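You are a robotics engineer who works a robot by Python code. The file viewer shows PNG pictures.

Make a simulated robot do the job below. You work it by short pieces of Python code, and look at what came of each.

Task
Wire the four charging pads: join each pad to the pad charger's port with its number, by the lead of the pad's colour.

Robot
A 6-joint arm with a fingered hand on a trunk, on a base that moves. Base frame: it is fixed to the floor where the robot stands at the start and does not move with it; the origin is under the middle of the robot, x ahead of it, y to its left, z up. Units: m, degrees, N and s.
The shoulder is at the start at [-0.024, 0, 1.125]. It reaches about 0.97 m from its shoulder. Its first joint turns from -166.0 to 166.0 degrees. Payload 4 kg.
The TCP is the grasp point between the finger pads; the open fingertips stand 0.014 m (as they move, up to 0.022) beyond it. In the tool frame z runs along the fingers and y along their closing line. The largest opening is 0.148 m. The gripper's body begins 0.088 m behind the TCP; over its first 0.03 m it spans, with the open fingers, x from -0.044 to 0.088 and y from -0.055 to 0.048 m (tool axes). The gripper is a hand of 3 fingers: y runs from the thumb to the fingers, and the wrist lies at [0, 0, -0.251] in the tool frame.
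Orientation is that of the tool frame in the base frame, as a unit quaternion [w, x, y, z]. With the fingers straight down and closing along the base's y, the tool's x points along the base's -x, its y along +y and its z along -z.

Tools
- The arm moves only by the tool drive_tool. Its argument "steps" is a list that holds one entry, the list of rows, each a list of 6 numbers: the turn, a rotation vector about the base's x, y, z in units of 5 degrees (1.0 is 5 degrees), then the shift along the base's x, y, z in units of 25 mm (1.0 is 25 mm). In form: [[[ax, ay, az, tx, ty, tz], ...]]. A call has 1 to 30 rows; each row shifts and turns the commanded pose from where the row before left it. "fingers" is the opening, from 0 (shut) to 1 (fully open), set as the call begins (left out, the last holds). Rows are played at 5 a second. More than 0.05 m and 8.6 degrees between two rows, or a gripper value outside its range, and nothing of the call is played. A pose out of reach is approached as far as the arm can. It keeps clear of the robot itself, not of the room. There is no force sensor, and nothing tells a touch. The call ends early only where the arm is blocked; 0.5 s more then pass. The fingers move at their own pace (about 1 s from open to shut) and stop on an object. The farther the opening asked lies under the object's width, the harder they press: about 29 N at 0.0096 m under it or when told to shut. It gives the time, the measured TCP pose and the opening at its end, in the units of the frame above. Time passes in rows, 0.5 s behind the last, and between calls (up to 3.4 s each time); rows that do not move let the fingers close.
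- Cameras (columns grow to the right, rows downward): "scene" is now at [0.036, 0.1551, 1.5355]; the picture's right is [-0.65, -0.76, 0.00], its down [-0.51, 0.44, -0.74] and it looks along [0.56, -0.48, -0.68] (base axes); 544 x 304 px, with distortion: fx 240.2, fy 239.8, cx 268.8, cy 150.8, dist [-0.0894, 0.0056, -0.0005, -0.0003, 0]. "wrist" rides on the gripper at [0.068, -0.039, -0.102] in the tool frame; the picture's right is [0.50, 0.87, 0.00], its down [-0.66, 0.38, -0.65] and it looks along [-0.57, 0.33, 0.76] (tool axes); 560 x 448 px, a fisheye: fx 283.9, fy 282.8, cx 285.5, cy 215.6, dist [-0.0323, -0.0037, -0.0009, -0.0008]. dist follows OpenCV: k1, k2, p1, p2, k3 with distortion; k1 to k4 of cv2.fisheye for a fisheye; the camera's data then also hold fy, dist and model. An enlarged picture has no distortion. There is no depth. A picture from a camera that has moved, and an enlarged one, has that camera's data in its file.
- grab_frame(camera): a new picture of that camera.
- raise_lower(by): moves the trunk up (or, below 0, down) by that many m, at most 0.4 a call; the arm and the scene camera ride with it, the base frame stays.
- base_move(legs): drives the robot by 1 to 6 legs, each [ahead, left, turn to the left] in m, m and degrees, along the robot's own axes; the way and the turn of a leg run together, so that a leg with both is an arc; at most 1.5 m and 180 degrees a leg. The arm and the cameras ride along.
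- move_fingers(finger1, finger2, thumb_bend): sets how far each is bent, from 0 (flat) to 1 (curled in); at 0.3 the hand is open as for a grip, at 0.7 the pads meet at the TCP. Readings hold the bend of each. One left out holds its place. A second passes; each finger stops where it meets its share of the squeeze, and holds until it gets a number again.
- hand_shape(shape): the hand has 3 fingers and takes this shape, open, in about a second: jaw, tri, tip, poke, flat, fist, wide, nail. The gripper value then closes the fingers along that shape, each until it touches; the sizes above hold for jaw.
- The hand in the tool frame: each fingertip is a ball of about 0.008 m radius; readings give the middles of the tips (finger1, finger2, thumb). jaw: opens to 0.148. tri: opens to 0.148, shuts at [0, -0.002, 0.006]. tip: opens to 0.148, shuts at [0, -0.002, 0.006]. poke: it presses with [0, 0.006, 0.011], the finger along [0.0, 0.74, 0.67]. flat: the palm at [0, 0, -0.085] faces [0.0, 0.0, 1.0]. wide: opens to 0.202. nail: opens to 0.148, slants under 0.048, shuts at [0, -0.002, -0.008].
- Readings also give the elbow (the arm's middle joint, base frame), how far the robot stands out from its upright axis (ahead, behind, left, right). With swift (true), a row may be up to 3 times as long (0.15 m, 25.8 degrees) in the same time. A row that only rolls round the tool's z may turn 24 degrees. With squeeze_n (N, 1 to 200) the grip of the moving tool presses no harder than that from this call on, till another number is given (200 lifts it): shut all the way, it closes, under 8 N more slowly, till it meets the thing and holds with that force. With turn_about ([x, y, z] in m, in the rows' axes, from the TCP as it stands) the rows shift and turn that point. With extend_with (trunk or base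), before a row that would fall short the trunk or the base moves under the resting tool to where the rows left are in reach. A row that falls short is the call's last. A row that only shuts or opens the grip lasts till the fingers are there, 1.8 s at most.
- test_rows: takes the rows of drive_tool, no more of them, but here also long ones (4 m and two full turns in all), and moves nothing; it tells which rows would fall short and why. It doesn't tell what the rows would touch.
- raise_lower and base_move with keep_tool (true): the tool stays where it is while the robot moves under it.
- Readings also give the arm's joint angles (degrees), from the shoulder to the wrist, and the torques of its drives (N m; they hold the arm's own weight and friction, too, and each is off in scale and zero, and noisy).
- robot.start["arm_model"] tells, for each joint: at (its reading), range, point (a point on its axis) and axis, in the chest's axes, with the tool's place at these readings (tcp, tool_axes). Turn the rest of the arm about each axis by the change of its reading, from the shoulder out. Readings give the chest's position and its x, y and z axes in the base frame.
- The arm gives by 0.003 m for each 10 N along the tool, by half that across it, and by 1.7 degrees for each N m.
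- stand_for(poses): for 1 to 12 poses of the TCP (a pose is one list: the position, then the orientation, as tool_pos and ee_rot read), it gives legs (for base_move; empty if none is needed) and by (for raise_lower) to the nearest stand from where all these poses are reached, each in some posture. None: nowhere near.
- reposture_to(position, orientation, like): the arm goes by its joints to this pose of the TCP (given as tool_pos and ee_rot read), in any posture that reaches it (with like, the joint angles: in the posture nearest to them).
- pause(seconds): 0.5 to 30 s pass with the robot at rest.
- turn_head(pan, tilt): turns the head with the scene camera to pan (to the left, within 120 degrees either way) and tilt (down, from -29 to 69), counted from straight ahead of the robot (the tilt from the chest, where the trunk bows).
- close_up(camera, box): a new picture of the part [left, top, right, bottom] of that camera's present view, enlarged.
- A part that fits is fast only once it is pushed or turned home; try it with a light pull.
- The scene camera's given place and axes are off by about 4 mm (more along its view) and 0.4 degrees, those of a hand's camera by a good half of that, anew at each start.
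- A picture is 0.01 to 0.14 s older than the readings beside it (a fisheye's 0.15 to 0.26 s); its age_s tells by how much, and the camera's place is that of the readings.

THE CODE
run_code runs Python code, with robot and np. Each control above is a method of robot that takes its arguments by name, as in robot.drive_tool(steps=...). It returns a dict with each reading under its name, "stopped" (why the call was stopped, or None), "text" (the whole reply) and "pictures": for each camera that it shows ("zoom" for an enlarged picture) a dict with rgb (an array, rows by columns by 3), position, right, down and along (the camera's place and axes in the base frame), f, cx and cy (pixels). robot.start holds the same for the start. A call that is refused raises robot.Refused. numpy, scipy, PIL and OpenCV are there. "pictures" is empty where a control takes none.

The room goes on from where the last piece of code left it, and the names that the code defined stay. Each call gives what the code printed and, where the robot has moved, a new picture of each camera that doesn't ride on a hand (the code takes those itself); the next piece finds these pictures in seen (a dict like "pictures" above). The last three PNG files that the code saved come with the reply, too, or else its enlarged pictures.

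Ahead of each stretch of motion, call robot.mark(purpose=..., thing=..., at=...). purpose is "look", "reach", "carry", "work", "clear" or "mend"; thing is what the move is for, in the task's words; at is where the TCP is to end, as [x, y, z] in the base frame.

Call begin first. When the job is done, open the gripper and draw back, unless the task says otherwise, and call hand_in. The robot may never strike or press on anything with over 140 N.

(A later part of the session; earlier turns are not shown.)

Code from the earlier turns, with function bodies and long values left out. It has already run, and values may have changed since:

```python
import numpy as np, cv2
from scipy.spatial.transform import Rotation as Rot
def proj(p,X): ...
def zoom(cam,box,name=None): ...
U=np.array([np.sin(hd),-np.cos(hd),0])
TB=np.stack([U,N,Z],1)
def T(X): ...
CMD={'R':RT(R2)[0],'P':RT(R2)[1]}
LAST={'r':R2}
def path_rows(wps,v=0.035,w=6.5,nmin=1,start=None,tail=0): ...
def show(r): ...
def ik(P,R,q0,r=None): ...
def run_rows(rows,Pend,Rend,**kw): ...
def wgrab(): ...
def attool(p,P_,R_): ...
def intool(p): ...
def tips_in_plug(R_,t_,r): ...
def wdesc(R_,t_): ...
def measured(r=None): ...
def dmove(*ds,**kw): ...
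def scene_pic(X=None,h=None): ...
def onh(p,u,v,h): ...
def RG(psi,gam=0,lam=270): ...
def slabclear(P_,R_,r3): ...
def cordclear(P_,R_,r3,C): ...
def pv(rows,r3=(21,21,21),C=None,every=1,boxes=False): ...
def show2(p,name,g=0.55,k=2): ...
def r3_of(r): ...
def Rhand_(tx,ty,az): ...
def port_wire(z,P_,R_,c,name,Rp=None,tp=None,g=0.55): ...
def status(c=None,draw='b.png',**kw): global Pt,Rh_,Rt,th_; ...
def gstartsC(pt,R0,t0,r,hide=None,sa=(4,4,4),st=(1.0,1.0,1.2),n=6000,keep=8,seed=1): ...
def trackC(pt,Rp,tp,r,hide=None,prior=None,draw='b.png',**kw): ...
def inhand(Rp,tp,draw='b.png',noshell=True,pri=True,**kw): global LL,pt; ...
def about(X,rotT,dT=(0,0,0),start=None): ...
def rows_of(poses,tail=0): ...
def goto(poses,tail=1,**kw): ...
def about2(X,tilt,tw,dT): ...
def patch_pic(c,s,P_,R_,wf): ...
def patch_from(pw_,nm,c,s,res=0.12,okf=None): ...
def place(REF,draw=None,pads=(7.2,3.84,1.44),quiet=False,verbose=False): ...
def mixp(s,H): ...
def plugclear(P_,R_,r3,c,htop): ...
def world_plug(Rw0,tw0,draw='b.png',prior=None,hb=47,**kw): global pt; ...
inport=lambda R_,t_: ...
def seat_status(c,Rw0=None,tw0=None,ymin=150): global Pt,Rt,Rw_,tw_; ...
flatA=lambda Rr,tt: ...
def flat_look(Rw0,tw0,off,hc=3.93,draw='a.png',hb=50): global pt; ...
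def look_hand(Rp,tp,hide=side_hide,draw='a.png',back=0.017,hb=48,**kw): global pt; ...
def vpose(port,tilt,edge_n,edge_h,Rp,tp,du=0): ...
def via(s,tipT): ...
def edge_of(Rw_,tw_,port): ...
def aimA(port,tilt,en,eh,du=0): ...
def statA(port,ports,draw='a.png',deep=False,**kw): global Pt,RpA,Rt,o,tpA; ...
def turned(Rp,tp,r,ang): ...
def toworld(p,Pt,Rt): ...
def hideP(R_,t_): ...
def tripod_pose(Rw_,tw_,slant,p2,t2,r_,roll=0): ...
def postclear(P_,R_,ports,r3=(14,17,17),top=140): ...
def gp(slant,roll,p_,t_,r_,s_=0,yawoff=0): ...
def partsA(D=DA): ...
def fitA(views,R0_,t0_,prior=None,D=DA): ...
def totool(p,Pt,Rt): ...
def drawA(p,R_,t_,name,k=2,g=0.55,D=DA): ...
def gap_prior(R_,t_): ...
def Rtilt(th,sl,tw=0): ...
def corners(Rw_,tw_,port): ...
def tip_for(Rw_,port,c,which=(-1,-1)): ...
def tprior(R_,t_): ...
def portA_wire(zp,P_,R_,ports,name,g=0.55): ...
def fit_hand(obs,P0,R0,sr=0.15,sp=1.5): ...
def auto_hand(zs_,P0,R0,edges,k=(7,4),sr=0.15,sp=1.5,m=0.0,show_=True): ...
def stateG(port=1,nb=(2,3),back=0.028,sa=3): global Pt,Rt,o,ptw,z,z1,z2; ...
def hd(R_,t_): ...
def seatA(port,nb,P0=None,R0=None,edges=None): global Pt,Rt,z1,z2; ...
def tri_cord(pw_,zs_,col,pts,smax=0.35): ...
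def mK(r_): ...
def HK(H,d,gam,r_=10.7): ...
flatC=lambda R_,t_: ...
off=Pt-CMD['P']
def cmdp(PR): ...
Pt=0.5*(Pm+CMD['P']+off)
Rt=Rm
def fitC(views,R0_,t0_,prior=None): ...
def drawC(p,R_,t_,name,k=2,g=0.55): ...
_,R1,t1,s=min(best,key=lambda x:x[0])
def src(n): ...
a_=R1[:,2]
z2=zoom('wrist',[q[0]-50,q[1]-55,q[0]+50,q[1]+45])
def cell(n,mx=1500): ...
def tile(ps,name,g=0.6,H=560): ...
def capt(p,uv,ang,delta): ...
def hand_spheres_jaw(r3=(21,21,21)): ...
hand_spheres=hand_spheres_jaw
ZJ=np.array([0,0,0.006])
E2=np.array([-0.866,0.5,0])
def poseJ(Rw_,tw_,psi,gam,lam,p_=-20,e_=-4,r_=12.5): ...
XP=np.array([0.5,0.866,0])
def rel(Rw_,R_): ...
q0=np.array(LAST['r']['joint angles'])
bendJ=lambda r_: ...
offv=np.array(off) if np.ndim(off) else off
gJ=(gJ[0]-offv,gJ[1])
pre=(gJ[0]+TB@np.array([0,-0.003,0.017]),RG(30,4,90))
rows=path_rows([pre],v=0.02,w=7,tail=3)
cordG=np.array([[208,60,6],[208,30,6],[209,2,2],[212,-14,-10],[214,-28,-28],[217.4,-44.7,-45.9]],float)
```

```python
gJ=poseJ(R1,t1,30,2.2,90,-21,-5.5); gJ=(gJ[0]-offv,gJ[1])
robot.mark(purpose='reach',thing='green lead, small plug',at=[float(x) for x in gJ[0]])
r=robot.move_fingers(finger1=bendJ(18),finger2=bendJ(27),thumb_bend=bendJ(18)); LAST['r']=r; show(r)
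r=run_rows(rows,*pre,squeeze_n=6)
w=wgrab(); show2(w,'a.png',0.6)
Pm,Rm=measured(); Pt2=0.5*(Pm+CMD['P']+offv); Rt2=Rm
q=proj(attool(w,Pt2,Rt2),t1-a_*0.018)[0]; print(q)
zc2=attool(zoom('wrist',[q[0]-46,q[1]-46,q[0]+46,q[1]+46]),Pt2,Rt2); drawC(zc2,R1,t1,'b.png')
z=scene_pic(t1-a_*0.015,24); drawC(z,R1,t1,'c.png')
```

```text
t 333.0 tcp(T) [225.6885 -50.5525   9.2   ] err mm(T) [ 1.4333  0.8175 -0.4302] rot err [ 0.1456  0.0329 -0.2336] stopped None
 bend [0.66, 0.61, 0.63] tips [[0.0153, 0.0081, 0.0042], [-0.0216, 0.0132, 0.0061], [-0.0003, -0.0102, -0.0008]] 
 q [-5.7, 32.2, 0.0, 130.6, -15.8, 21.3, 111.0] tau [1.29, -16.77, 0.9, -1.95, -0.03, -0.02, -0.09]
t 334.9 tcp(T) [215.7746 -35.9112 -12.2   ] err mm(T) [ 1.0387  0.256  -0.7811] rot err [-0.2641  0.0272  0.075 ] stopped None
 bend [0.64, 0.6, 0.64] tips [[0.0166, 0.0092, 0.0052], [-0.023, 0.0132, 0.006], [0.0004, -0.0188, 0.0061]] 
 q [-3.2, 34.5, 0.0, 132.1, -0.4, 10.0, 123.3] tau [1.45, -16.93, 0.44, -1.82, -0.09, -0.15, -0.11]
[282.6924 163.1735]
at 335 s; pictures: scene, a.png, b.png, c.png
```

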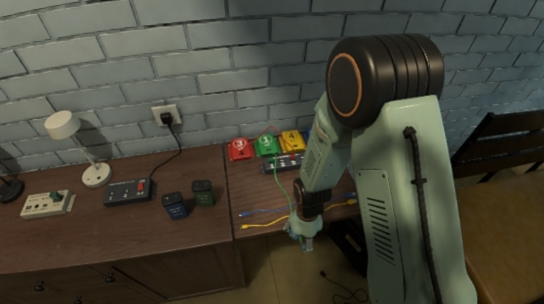

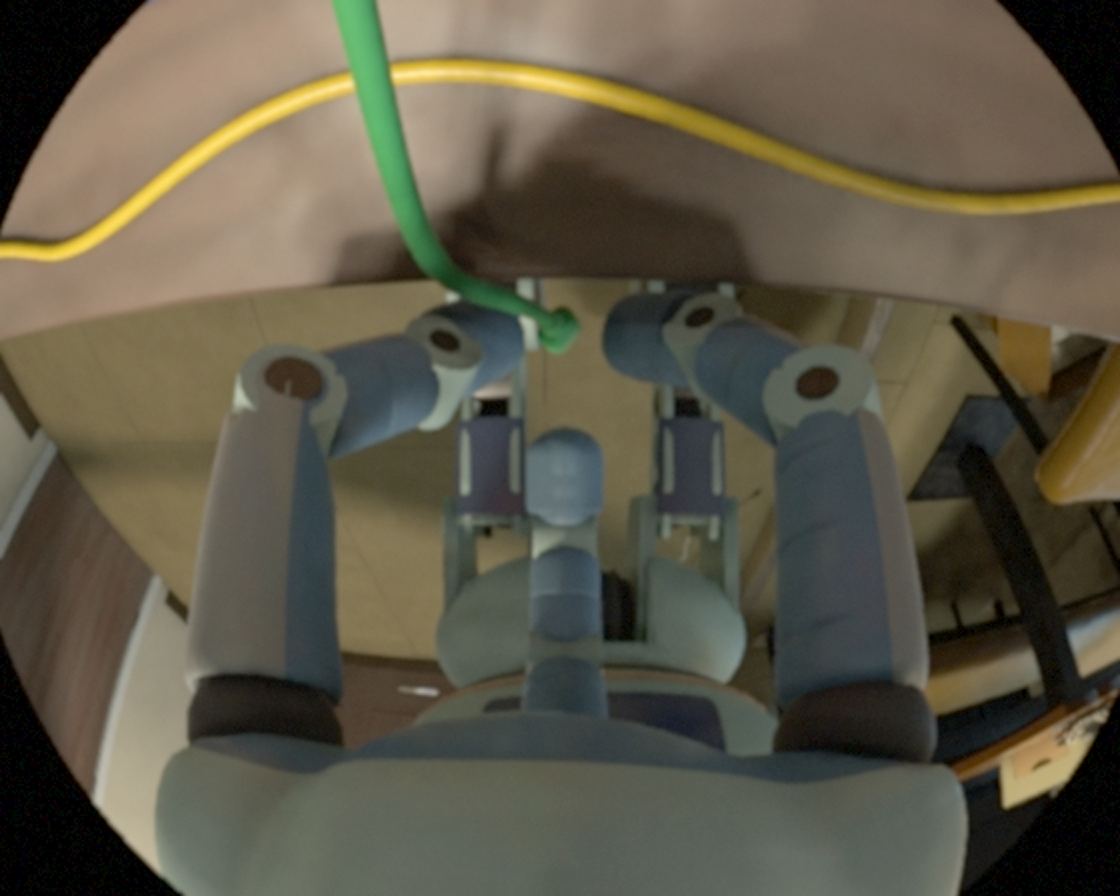

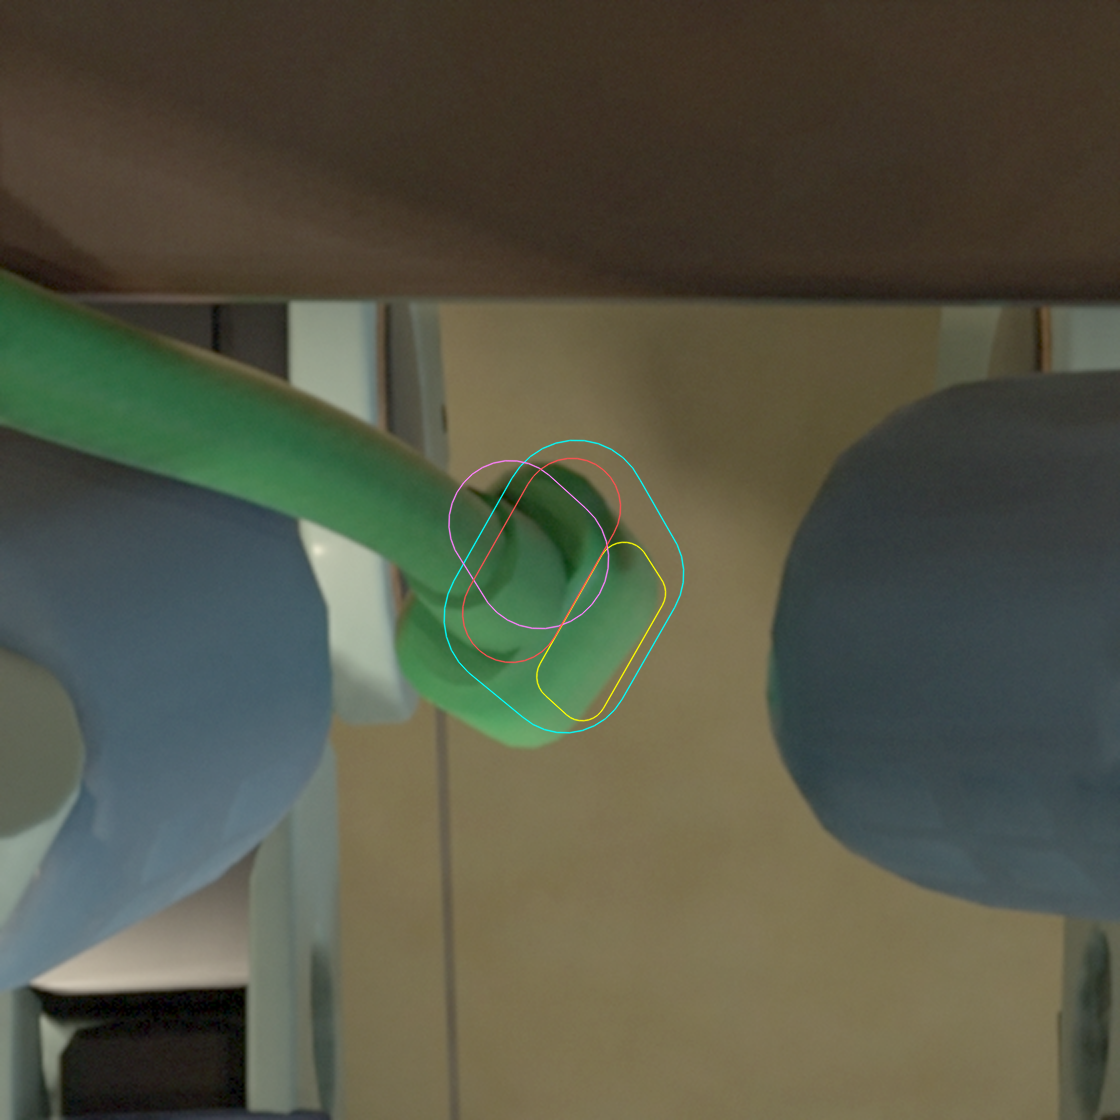

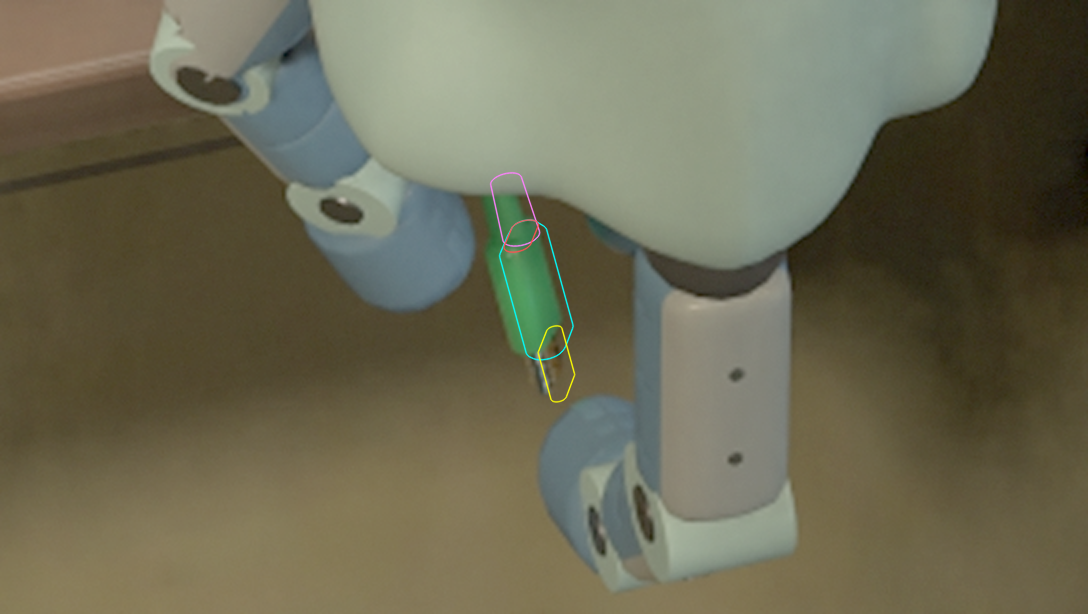

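```python
show2(zc2,'a.png',0.5)
z=scene_pic(t1-a_*0.015,14); show2(z,'c.png',0.6)
for q in [(178,10),(190,70),(205,115),(218,133),(240,146),(262,156)]:
    print(q,(T(onh(attool(w,Pt2,Rt2),*q,2))*1000).round(1))
print([(T(onh(attool(w,Pt2,Rt2),*q,0))*1000).round(1) for q in [(100,153),(280,139),(400,143)]])
```

```text
(178, 10) [186.1  47.8   2. ]
(190, 70) [187.7  27.6   2. ]
(205, 115) [190.6  11.5   2. ]
(218, 133) [194.1   4.5   2. ]
(240, 146) [201.1  -0.9   2. ]
(262, 156) [208.5  -5.2   2. ]
[array([140.9,  -0.7,   0. ]), array([214.7,   0.5,   0. ]), array([257.7,   1. ,   0. ])]
at 335 s; pictures: a.png, c.png
```

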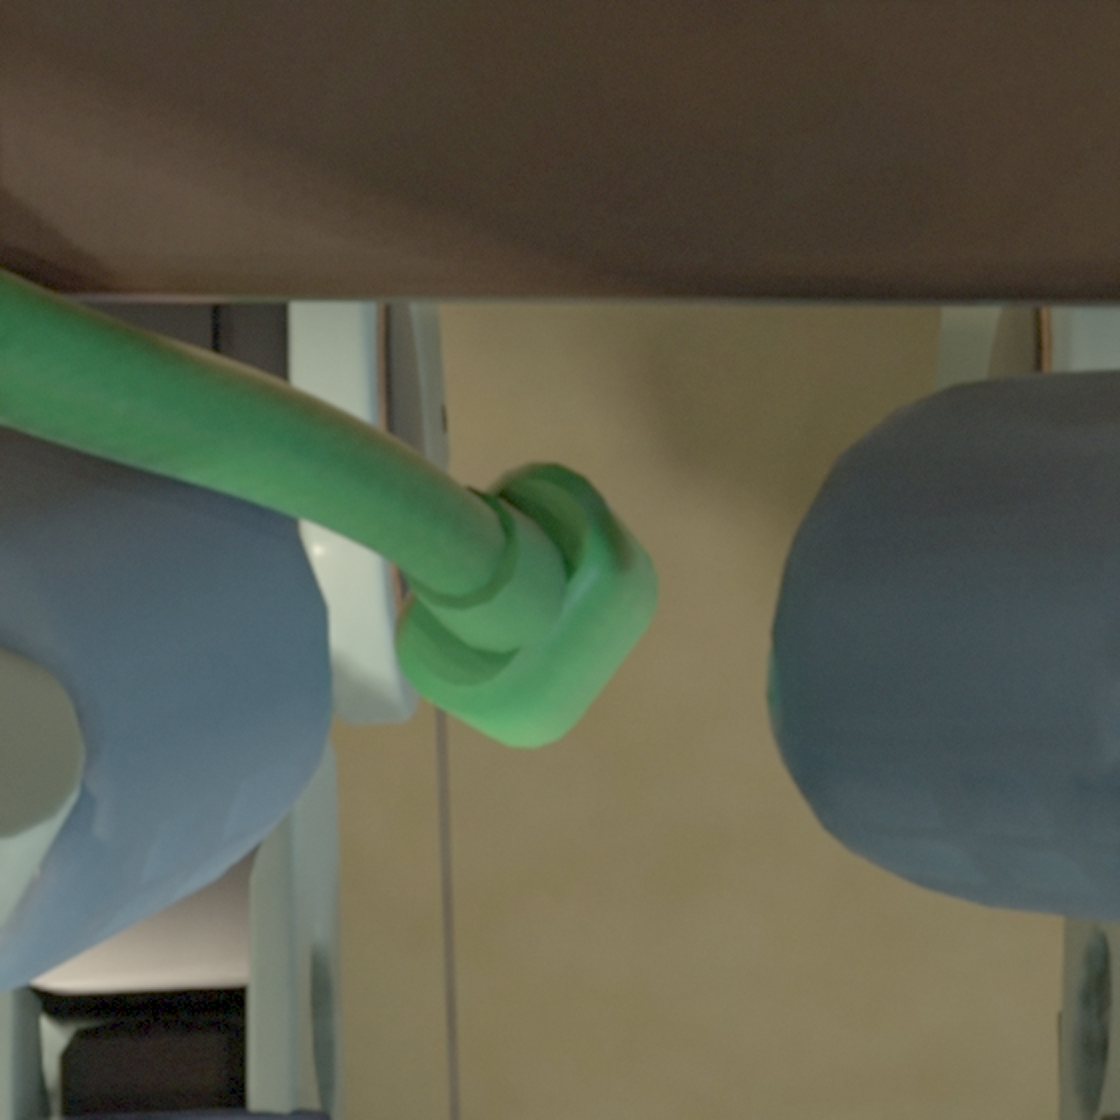

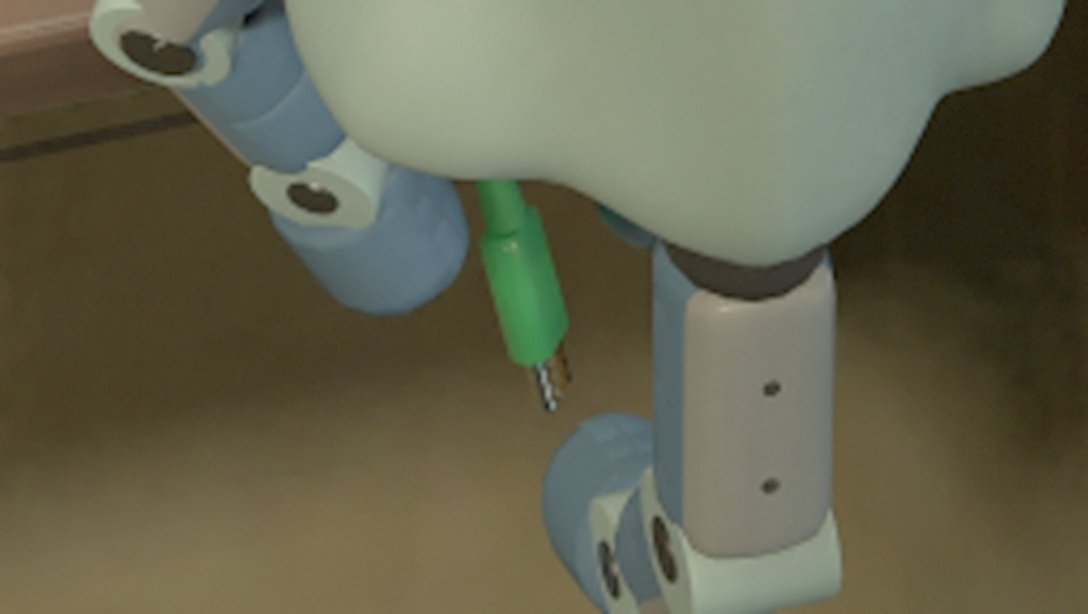

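```python
vW=(zc2,{'body':[(397,640),(403,675),(440,707),(500,741),(530,748),(565,735),(610,680),(655,612),(656,575),(625,530),(585,480),(548,462),(510,472),(403,605)],'end':[(440,608),(480,600),(510,570),(518,535),(500,497)]},1.0)
vS=(z,{'body':[(481,245),(490,290),(508,350),(525,367),(548,358),(568,322),(555,270),(540,212),(528,203)],'shell':[(545,409),(556,408),(573,378),(566,350),(533,385)],'rel':[(478,195),(482,220),(519,190)]},1.5)
R2,t2,s=fitC([vW,vS],R1,t1); print(wdesc(R2,t2),s.sd.round(2),round(s.cost,1))
drawC(zc2,R2,t2,'a.png'); drawC(z,R2,t2,'c.png')
rear=T(t2-R2[:,2]*0.0245)*1000
cordG=np.array([[186,48,4],[187.7,27,4],[191,10,3],[195,1,1],[202,-9,-8],rear-(R2[:,2]@TB)*9,rear],float); print(rear.round(1))
for psi in (26,30,34):
    g=poseJ(R2,t2,psi,2.2,90,-21,-5.5); print(psi,(T(g[0]+g[1]@ZJ)*1000).round(1),rel(R2,g[1]),slabclear(*g,(18.5,27,18.5)),cordclear(*g,(18.5,27,18.5),cordG),cordclear(*g,(12,27,12),cordG[:-1]))
```

```text
tip [216.07 -44.3  -43.91] axis [ 0.142 -0.681 -0.718] (yaw -78.2) top [ 0.79  -0.359  0.497] [0.18 0.1  0.24 0.85 0.28 0.98] 13.5
[212.6 -27.6 -26.3]
26 [213.8 -32.2 -32.2] (np.float64(42.0), np.float64(10.8), np.float64(34.0)) (0.3, 47) (2.0, 43) (-1.0, 43)
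30 [213.8 -32.2 -32.3] (np.float64(42.0), np.float64(8.2), np.float64(37.1)) (0.9, 9) (3.8, 43) (0.5, 43)
34 [213.7 -32.2 -32.4] (np.float64(42.0), np.float64(5.5), np.float64(40.1)) (-1.5, 9) (5.5, 43) (2.0, 43)
at 335 s; pictures: a.png, c.png
```

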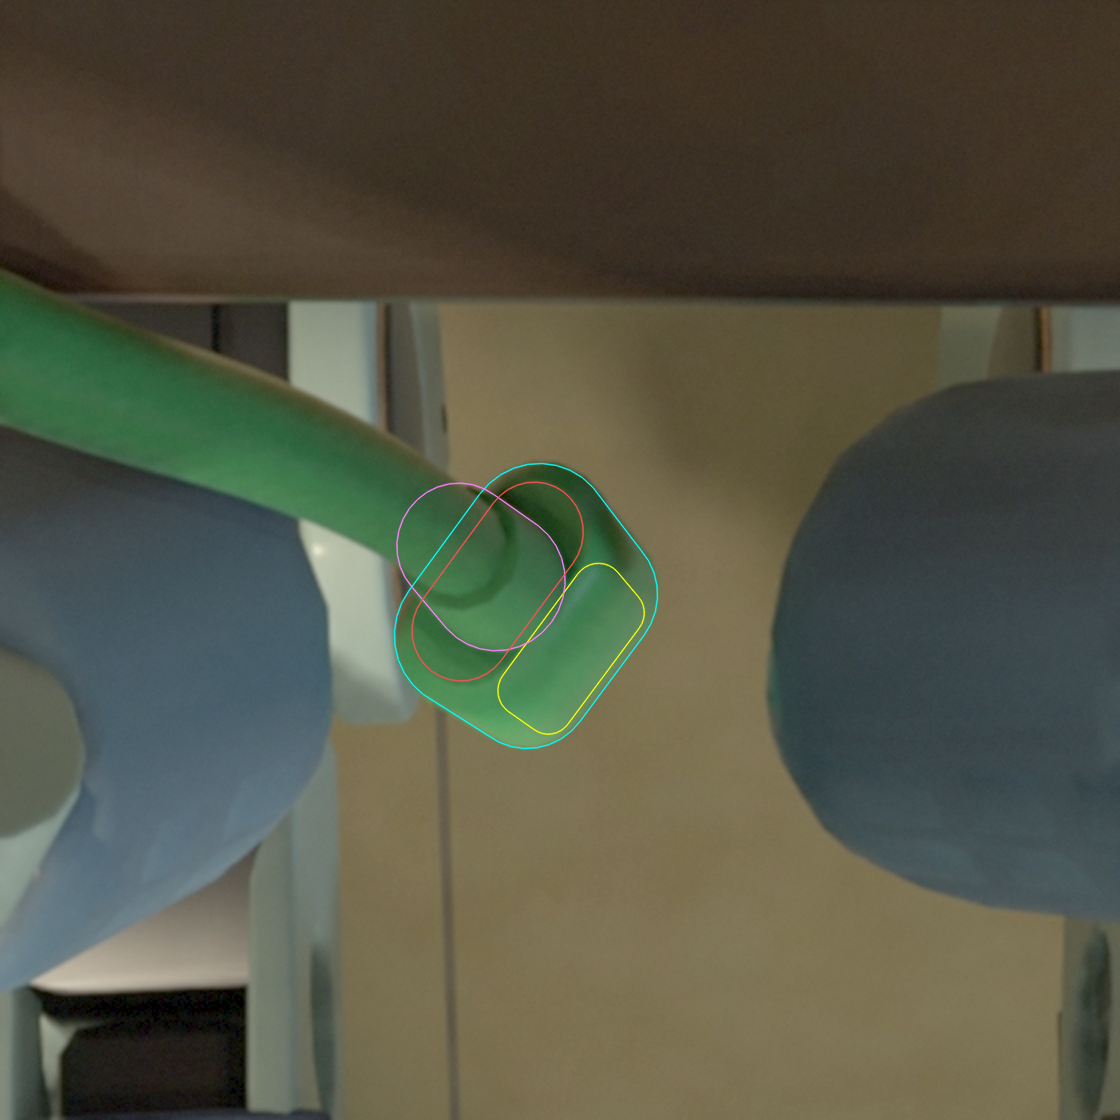

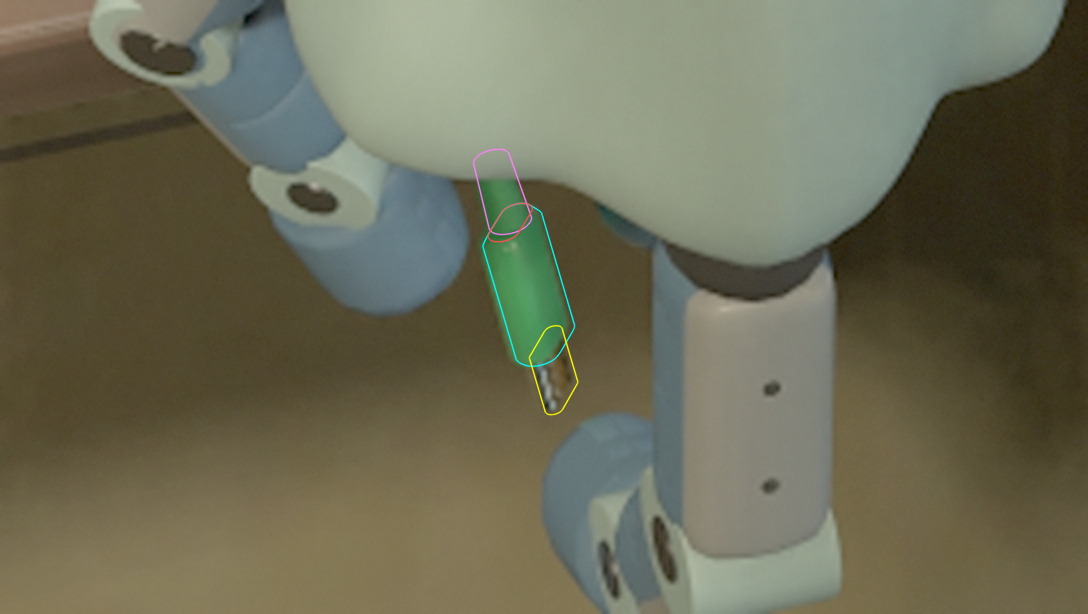

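```python
g=poseJ(R2,t2,29.5,1.8,90,-20.3,-5.2); print((T(g[0]+g[1]@ZJ)*1000).round(1),slabclear(*g,(18.5,27,18.5)))
gc=(g[0]-(Pt2-CMD['P']),g[1]); rows=path_rows([gc],v=0.006,tail=2); pv(rows,(18.5,27,18.5),cordG)
r=run_rows(rows,*gc)
Pm,Rm=measured(); Pt3=0.5*(Pm+CMD['P']+offv); Rt3=Rm
w=wgrab(); q=proj(attool(w,Pt3,Rt3),t2-R2[:,2]*0.018)[0]; print(q)
zc3=attool(zoom('wrist',[q[0]-46,q[1]-46,q[0]+46,q[1]+46]),Pt3,Rt3); drawC(zc3,R2,t2,'b.png',g=0.5)
z=scene_pic(t2-R2[:,2]*0.015,14); drawC(z,R2,t2,'c.png')
print(tips_in_plug(Rt3.T@R2,Rt3.T@(t2-Pt3),r).round(1))
```

```text
[213.8 -32.9 -32.6] (2.1, 9)
0 [215. -35.  -5.] (7.2, 5) (3.3, 38)  [ -3.5  34.6   0.  132.5  -1.6   9.1 125. ] 
1 [214. -35.  -9.] (6.2, 8) (3.5, 38)  [ -3.6  35.2   0.  132.6  -2.1   7.9 125.7] 
2 [214. -34. -13.] (4.5, 8) (4.4, 43)  [ -3.7  35.8   0.  132.7  -2.9   6.5 126.8] 
3 [213. -33. -17.] (3.4, 9) (4.5, 43)  [ -3.8  36.4   0.  132.8  -4.1   5.2 128.1] 
4 [213. -33. -18.] (2.7, 9) (4.8, 43)  [ -3.8  36.7   0.  132.9  -4.8   4.7 128.9] 
5 [213. -33. -18.] (2.7, 9) (4.8, 43)  [ -3.8  36.7   0.  132.9  -4.8   4.7 128.9] 
6 [213. -33. -18.] (2.7, 9) (4.8, 43)  [ -3.8  36.7   0.  132.9  -4.8   4.7 128.9] 
t 336.4 tcp(T) [213.3193 -31.6426 -26.5   ] err mm(T) [ 0.3286  1.6417 -0.2041] rot err [-0.0337  0.0994 -0.1474] stopped None
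 bend [0.64, 0.6, 0.64] tips [[0.0166, 0.0092, 0.0052], [-0.023, 0.0132, 0.006], [0.0004, -0.0188, 0.0061]] 
 q [-3.6, 36.7, 0.0, 132.6, -4.4, 5.0, 128.4] tau [1.46, -16.78, 0.3, -1.11, -0.04, -0.2, -0.15]
[283.2854 189.4654]
[[ 16.2   9.1 -21.5]
 [-17.    9.    0.5]
 [ -2.5 -17.  -25.7]]
at 336 s; pictures: scene, b.png, c.png
```

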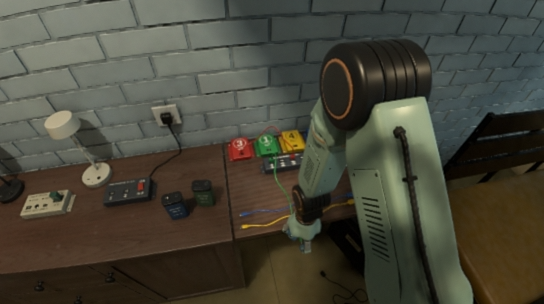

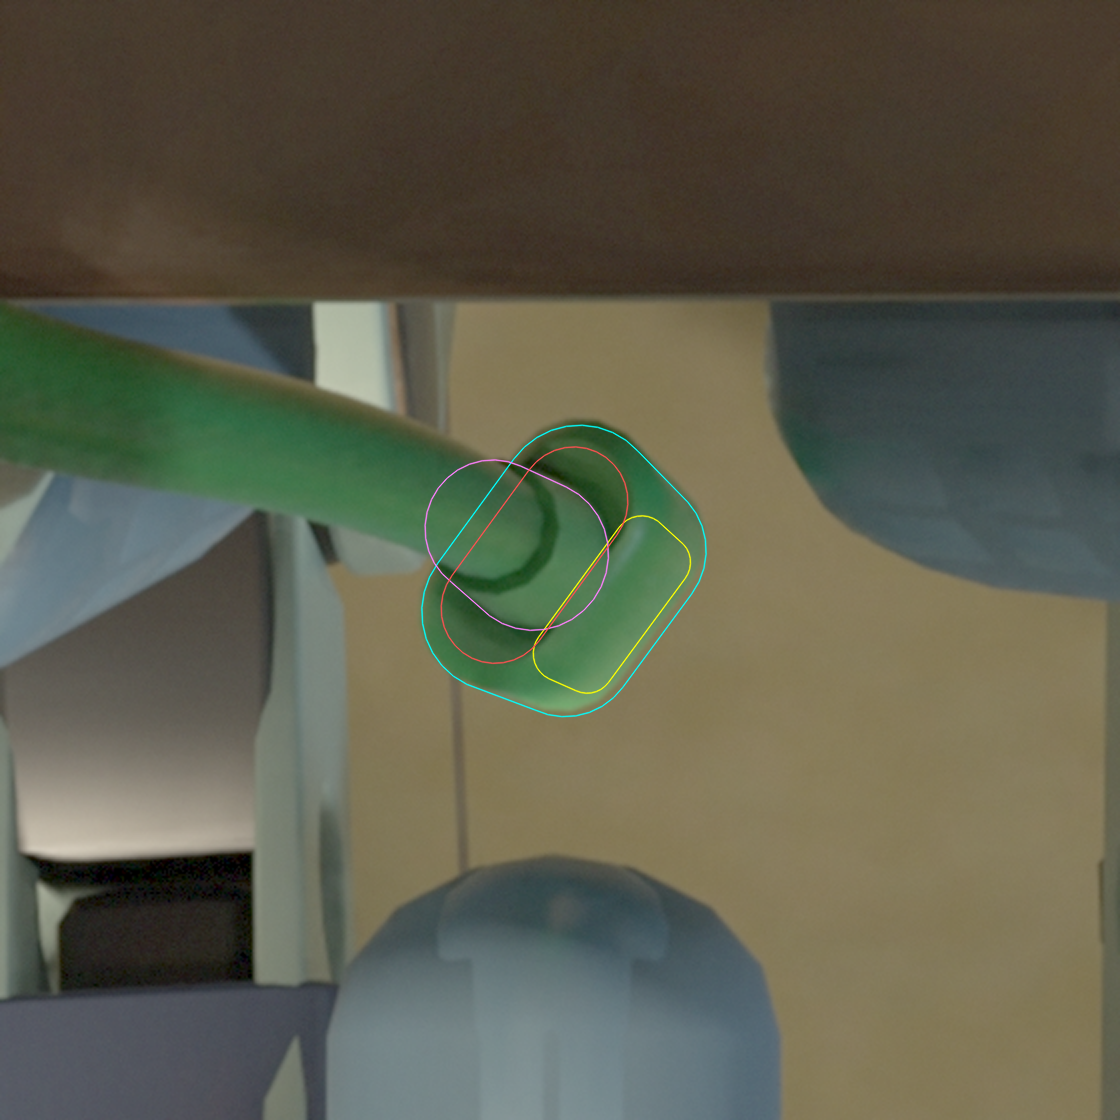

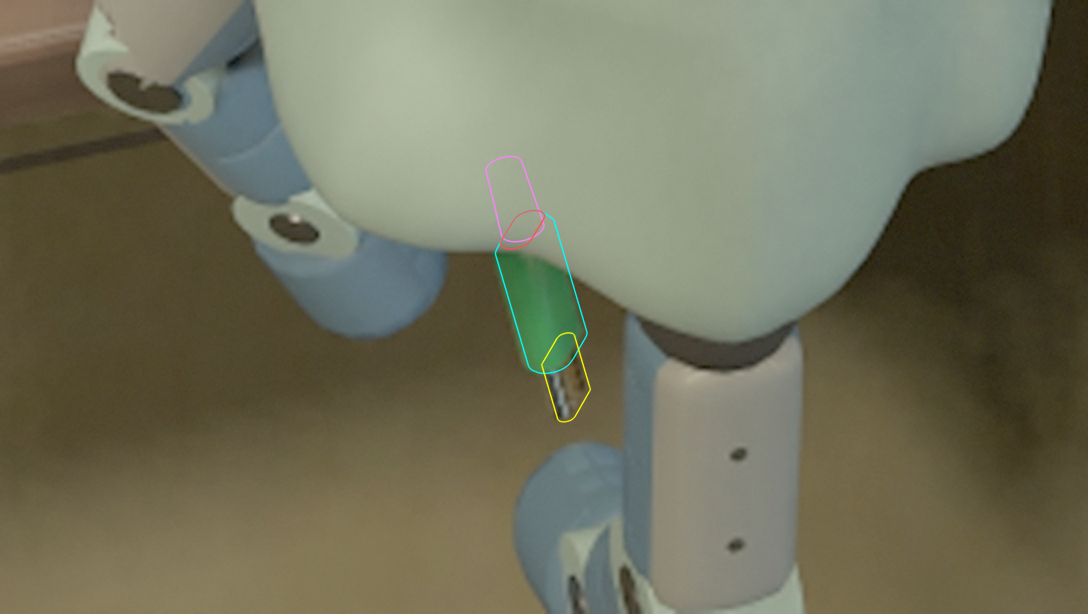

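```python
r=dmove([0.2,-1.3,-1.1],tail=0)
r=robot.move_fingers(finger1=bendJ(11.0),finger2=bendJ(20.5),thumb_bend=bendJ(11.0)); LAST['r']=r; show(r)
Pm,Rm=measured(); Pt3=0.5*(Pm+CMD['P']+offv); Rt3=Rm
w=wgrab(); q=proj(attool(w,Pt3,Rt3),t2-R2[:,2]*0.018)[0]; print(q)
zc3=attool(zoom('wrist',[q[0]-46,q[1]-46,q[0]+46,q[1]+46]),Pt3,Rt3); drawC(zc3,R2,t2,'b.png',g=0.5)
z=scene_pic(t2-R2[:,2]*0.015,14); drawC(z,R2,t2,'c.png')
print(tips_in_plug(Rt3.T@R2,Rt3.T@(t2-Pt3),r).round(1), np.hypot(*np.array(r['fingertips'])[:,:2].T)*1000)
```

```text
t 336.8 tcp(T) [212.9556 -33.5314 -27.3   ] err mm(T) [-0.2351  1.0528  0.0959] rot err [-0.0344  0.1011 -0.0425] stopped None
 bend [0.64, 0.6, 0.64] tips [[0.0166, 0.0092, 0.0052], [-0.023, 0.0132, 0.006], [0.0004, -0.0188, 0.0061]] 
 q [-3.7, 36.9, 0.0, 132.7, -4.6, 4.8, 128.7] tau [1.27, -16.79, 0.33, -1.0, -0.07, -0.33, -0.08]
t 338.0 tcp(T) [212.9556 -33.5314 -27.2   ] err mm(T) [-0.2351  1.0528  0.1959] rot err [-0.0337  0.0994 -0.1474] stopped None
 bend [0.67, 0.63, 0.68] tips [[0.0107, 0.0067, 0.0052], [-0.0176, 0.0109, 0.0062], [-0.0003, -0.012, 0.0065]] 
 q [-3.7, 36.8, 0.0, 132.7, -4.6, 4.8, 128.7] tau [1.37, -16.8, 0.08, -1.04, -0.02, -0.21, -0.11]
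[283.3976 187.9052]
[[ 10.    6.5 -18. ]
 [-13.3   7.4  -1.4]
 [ -2.3 -11.3 -20.2]] [12.6246 20.7019 12.0037]
at 338 s; pictures: scene, b.png, c.png
```

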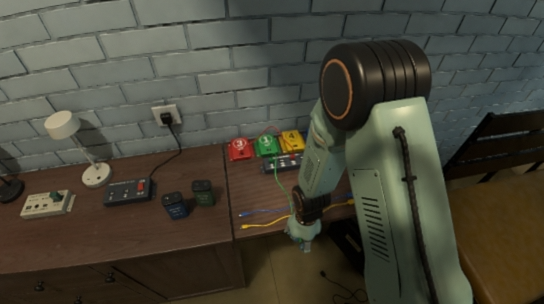

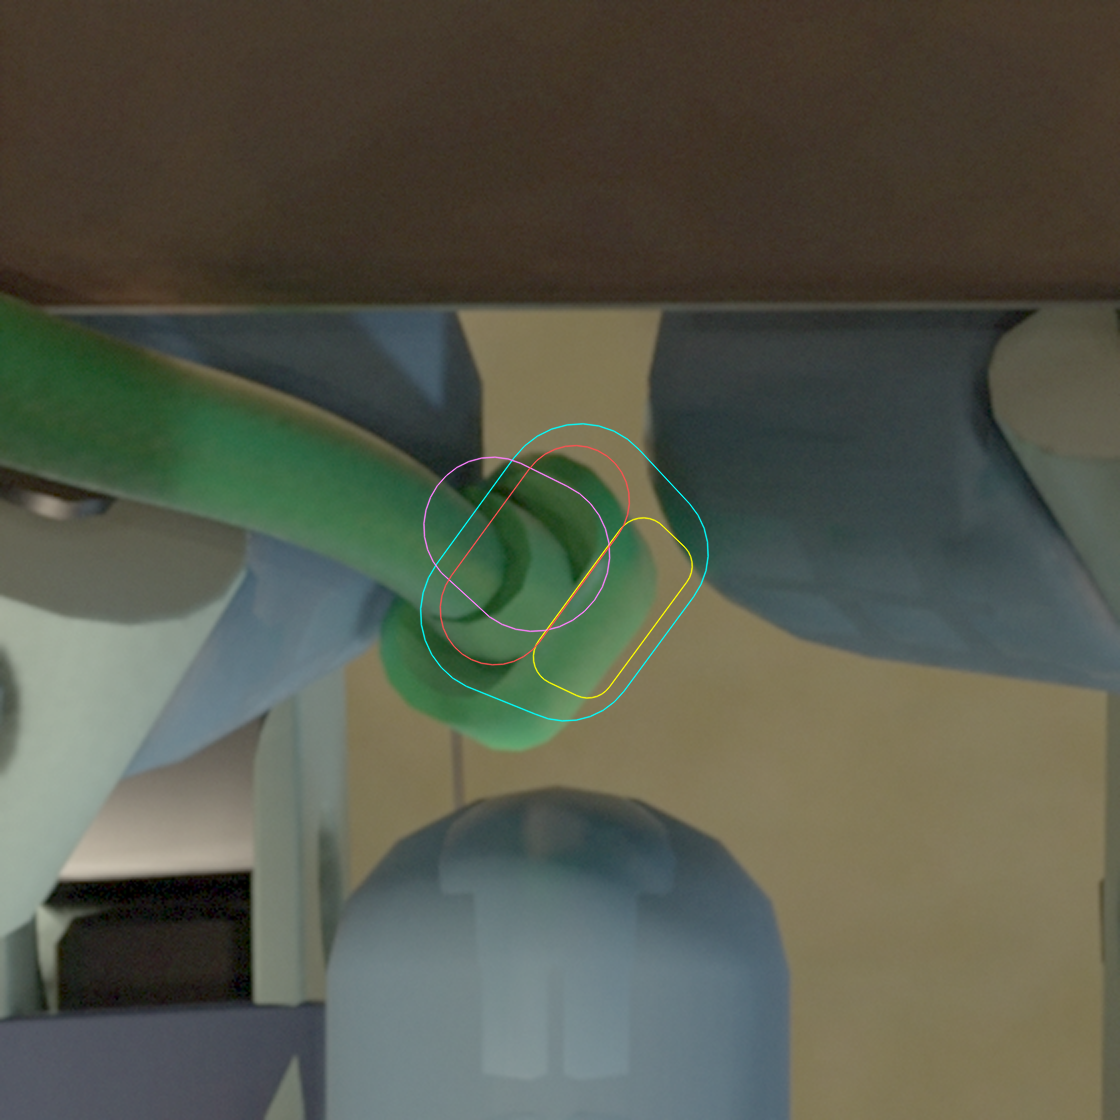

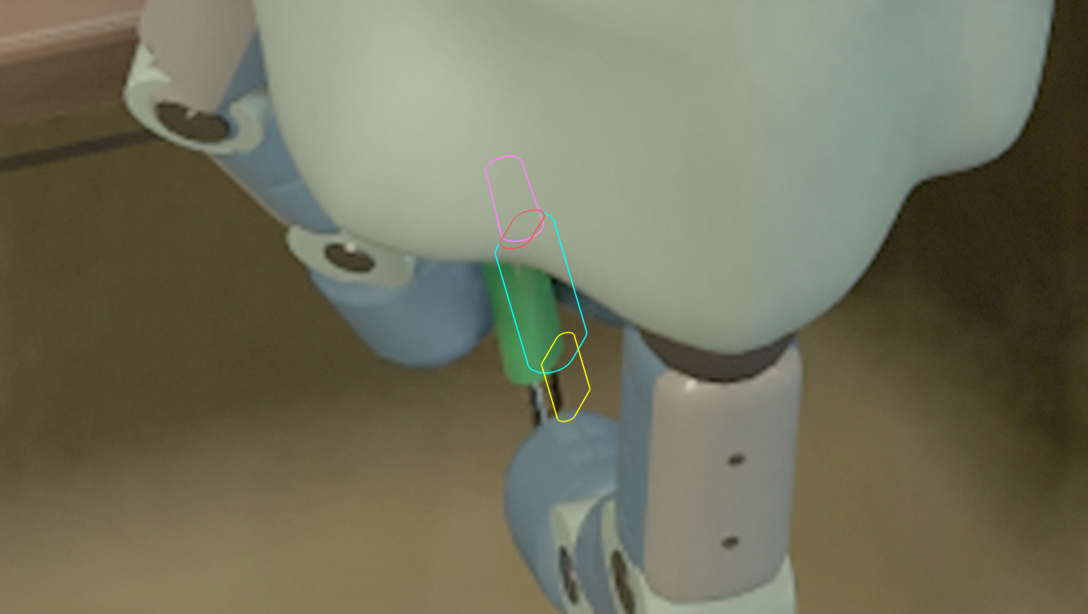

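```python
r=robot.move_fingers(finger2=bendJ(10.6)); LAST['r']=r; show(r)
def rr3(r): return (np.hypot(*np.array(r['fingertips'])[:,:2].T)*1000).round(1)
print(rr3(r))
w=wgrab(); q=proj(intool(w),ZJ)[0]
pt=intool(zoom('wrist',[q[0]-46,q[1]-50,q[0]+46,q[1]+42])); show2(pt,'b.png',0.5)
z=scene_pic(t2-R2[:,2]*0.015,14); show2(z,'c.png')
```

```text
t 339.5 tcp(T) [212.9556 -33.5314 -27.3   ] err mm(T) [-0.2351  1.0528  0.0959] rot err [-0.0337  0.0994 -0.1474] stopped None
 bend [0.67, 0.66, 0.68] tips [[0.0107, 0.0063, 0.0056], [-0.0131, 0.0078, 0.0073], [-0.0003, -0.012, 0.0065]] 
 q [-3.7, 36.9, 0.0, 132.7, -4.6, 4.8, 128.7] tau [0.96, -16.84, 0.61, -0.71, -0.03, -0.24, -0.14]
[12.4 15.2 12. ]
at 341 s; pictures: scene, b.png, c.png
```

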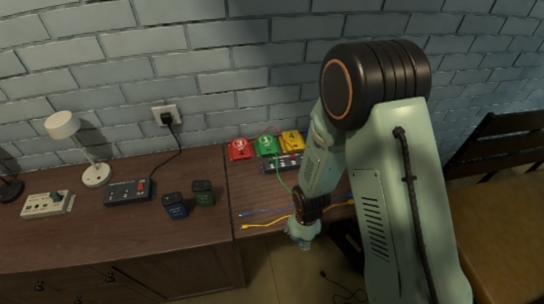

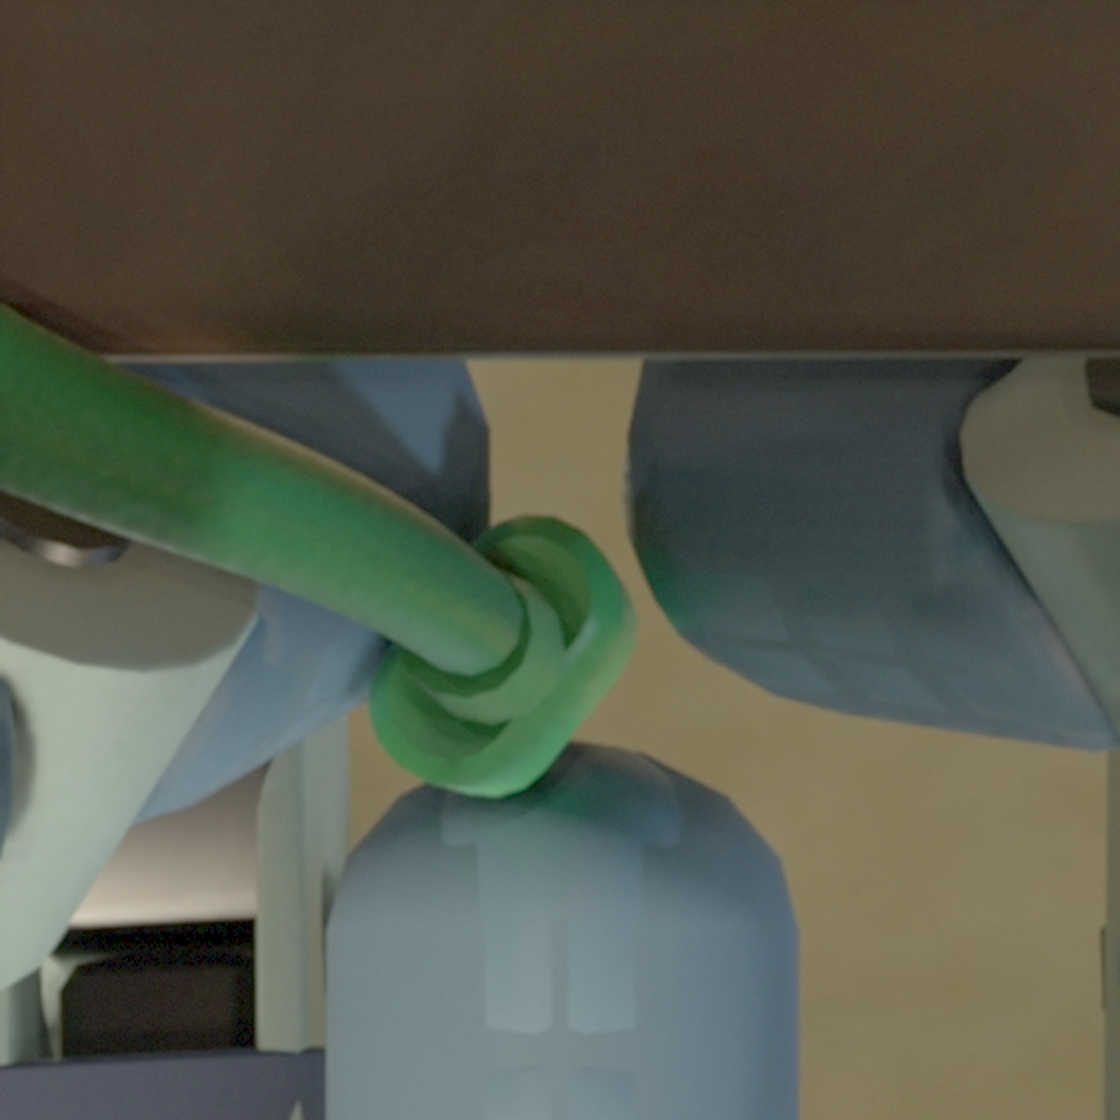

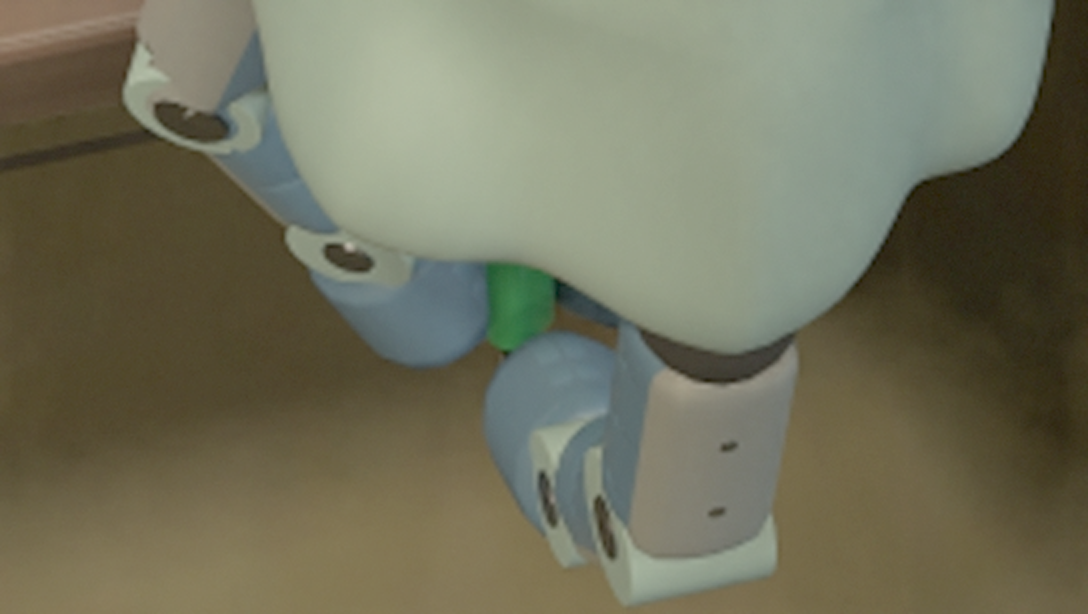

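```python
Pm,Rm=measured(); Pt3=0.5*(Pm+CMD['P']+offv); Rt3=Rm
ptw=toworld(pt,Pt3,Rt3)
vW=(ptw,{'body':[(371,705),(380,745),(410,772),(470,795),(505,797),(545,770),(590,710),(632,650),(636,615),(610,560),(570,522),(535,515),(495,528),(385,665)],'end':[(450,690),(490,688),(520,660),(531,620),(520,590)]},1.0)
vS=(z,{'body':[(486,270),(487,320),(493,345),(505,352),(545,332),(553,315),(555,290)]},1.5)
R0_=Rot.from_rotvec(np.radians(8)*-U).as_matrix()@R2
R3,t3,s=fitC([vW,vS],R0_,t2-R2[:,2]*0.004); print(wdesc(R3,t3),s.sd.round(2),round(s.cost,1),rel(R3,Rt3))
drawC(ptw,R3,t3,'a.png',g=0.5); drawC(z,R3,t3,'c.png')
print(tips_in_plug(Rt3.T@R3,Rt3.T@(t3-Pt3),r).round(1))
```

```text
tip [212.2  -45.28 -43.41] axis [ 0.057 -0.672 -0.738] (yaw -85.1) top [ 0.786 -0.426  0.449] [0.49 0.19 0.61 0.84 0.28 0.86] 20.2 (np.float64(40.6), np.float64(3.8), np.float64(37.7))
[[ 12.8   6.7 -18.7]
 [ -6.3   6.8  -4.3]
 [ -0.  -10.4 -19.2]]
at 341 s; pictures: a.png, c.png
```

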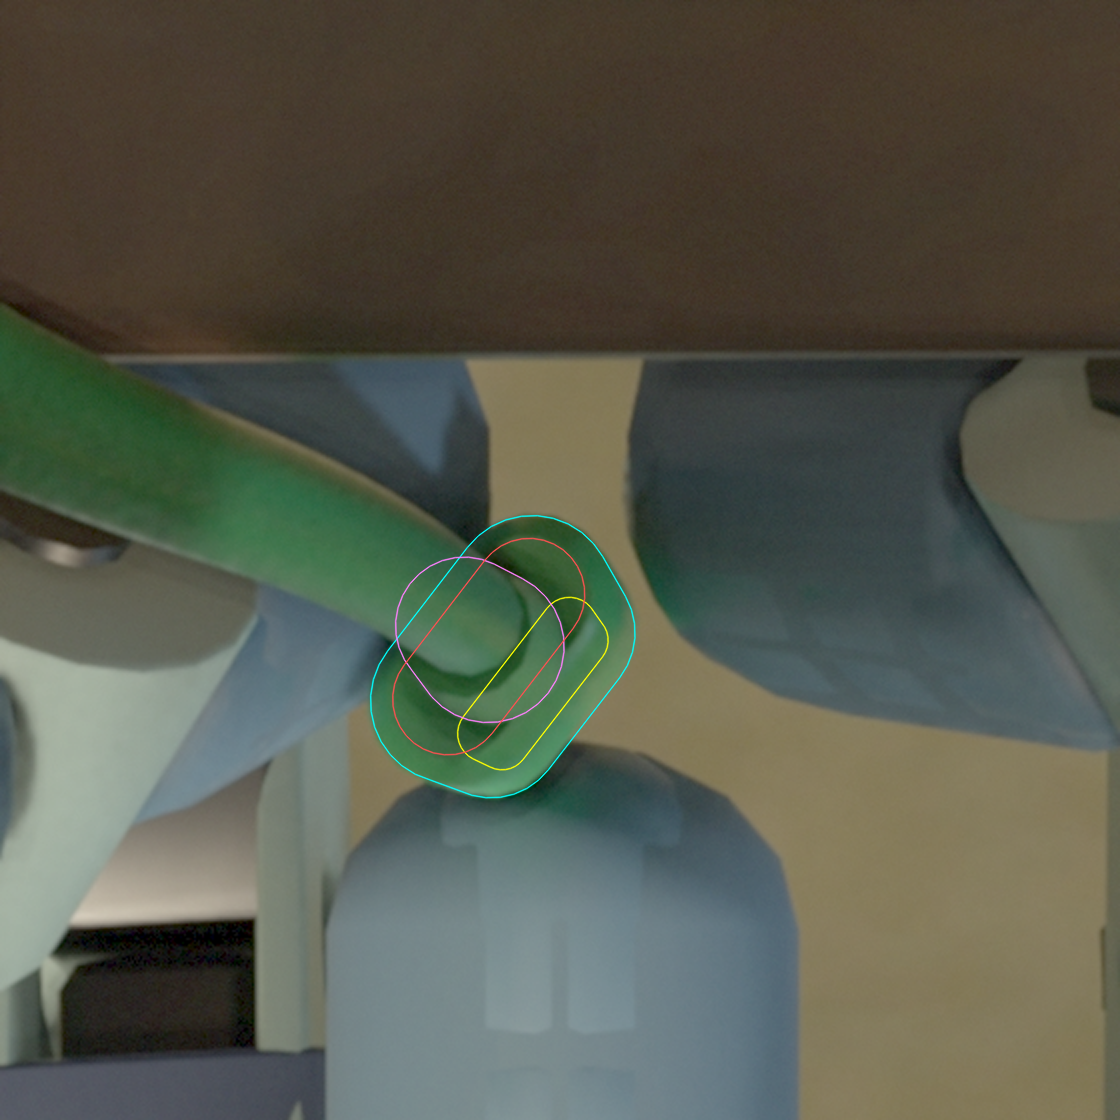

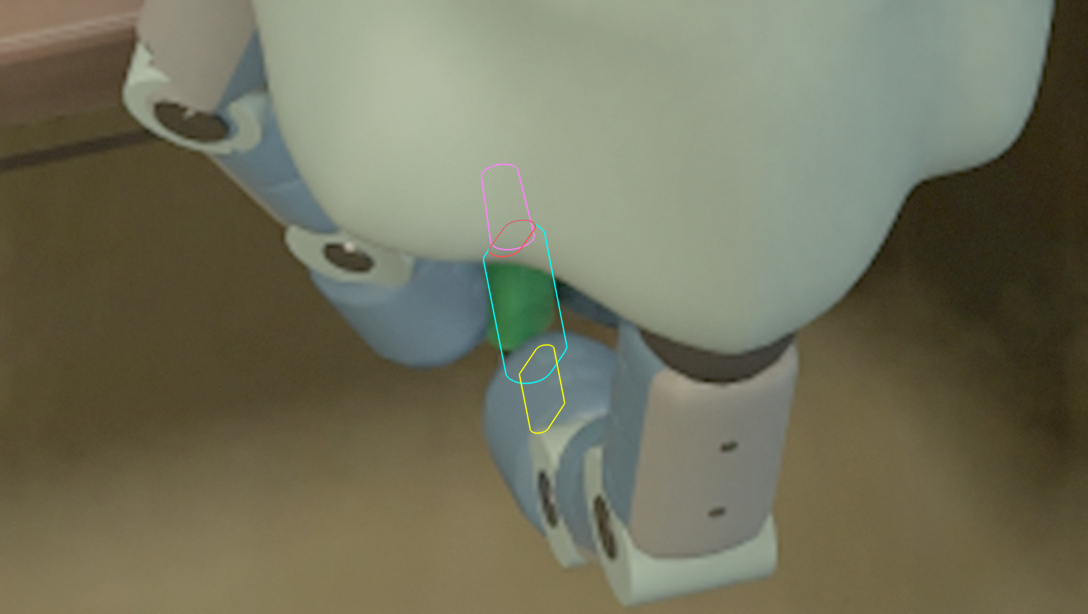

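```python
g_=robot.grab_frame(camera='wrist'); print(g_['text'][:700]); w=g_['pictures']['wrist']; q=proj(intool(w),ZJ)[0]
pt=intool(zoom('wrist',[q[0]-46,q[1]-50,q[0]+46,q[1]+42])); show2(pt,'b.png',0.5)
z=scene_pic(t2-R2[:,2]*0.015,14); show2(z,'c.png')
t_=robot.test_rows(steps=[[[0,0,0,0,0,0]]]); print(t_['text'][:900])
```

```text
taken
every row is in reach
fingertips at the last pose, as now bent (base frame): [[0.481, -0.294, 0.766], [0.467, -0.279, 0.767], [0.488, -0.275, 0.766]]
at 346 s; pictures: scene, b.png, c.png
```

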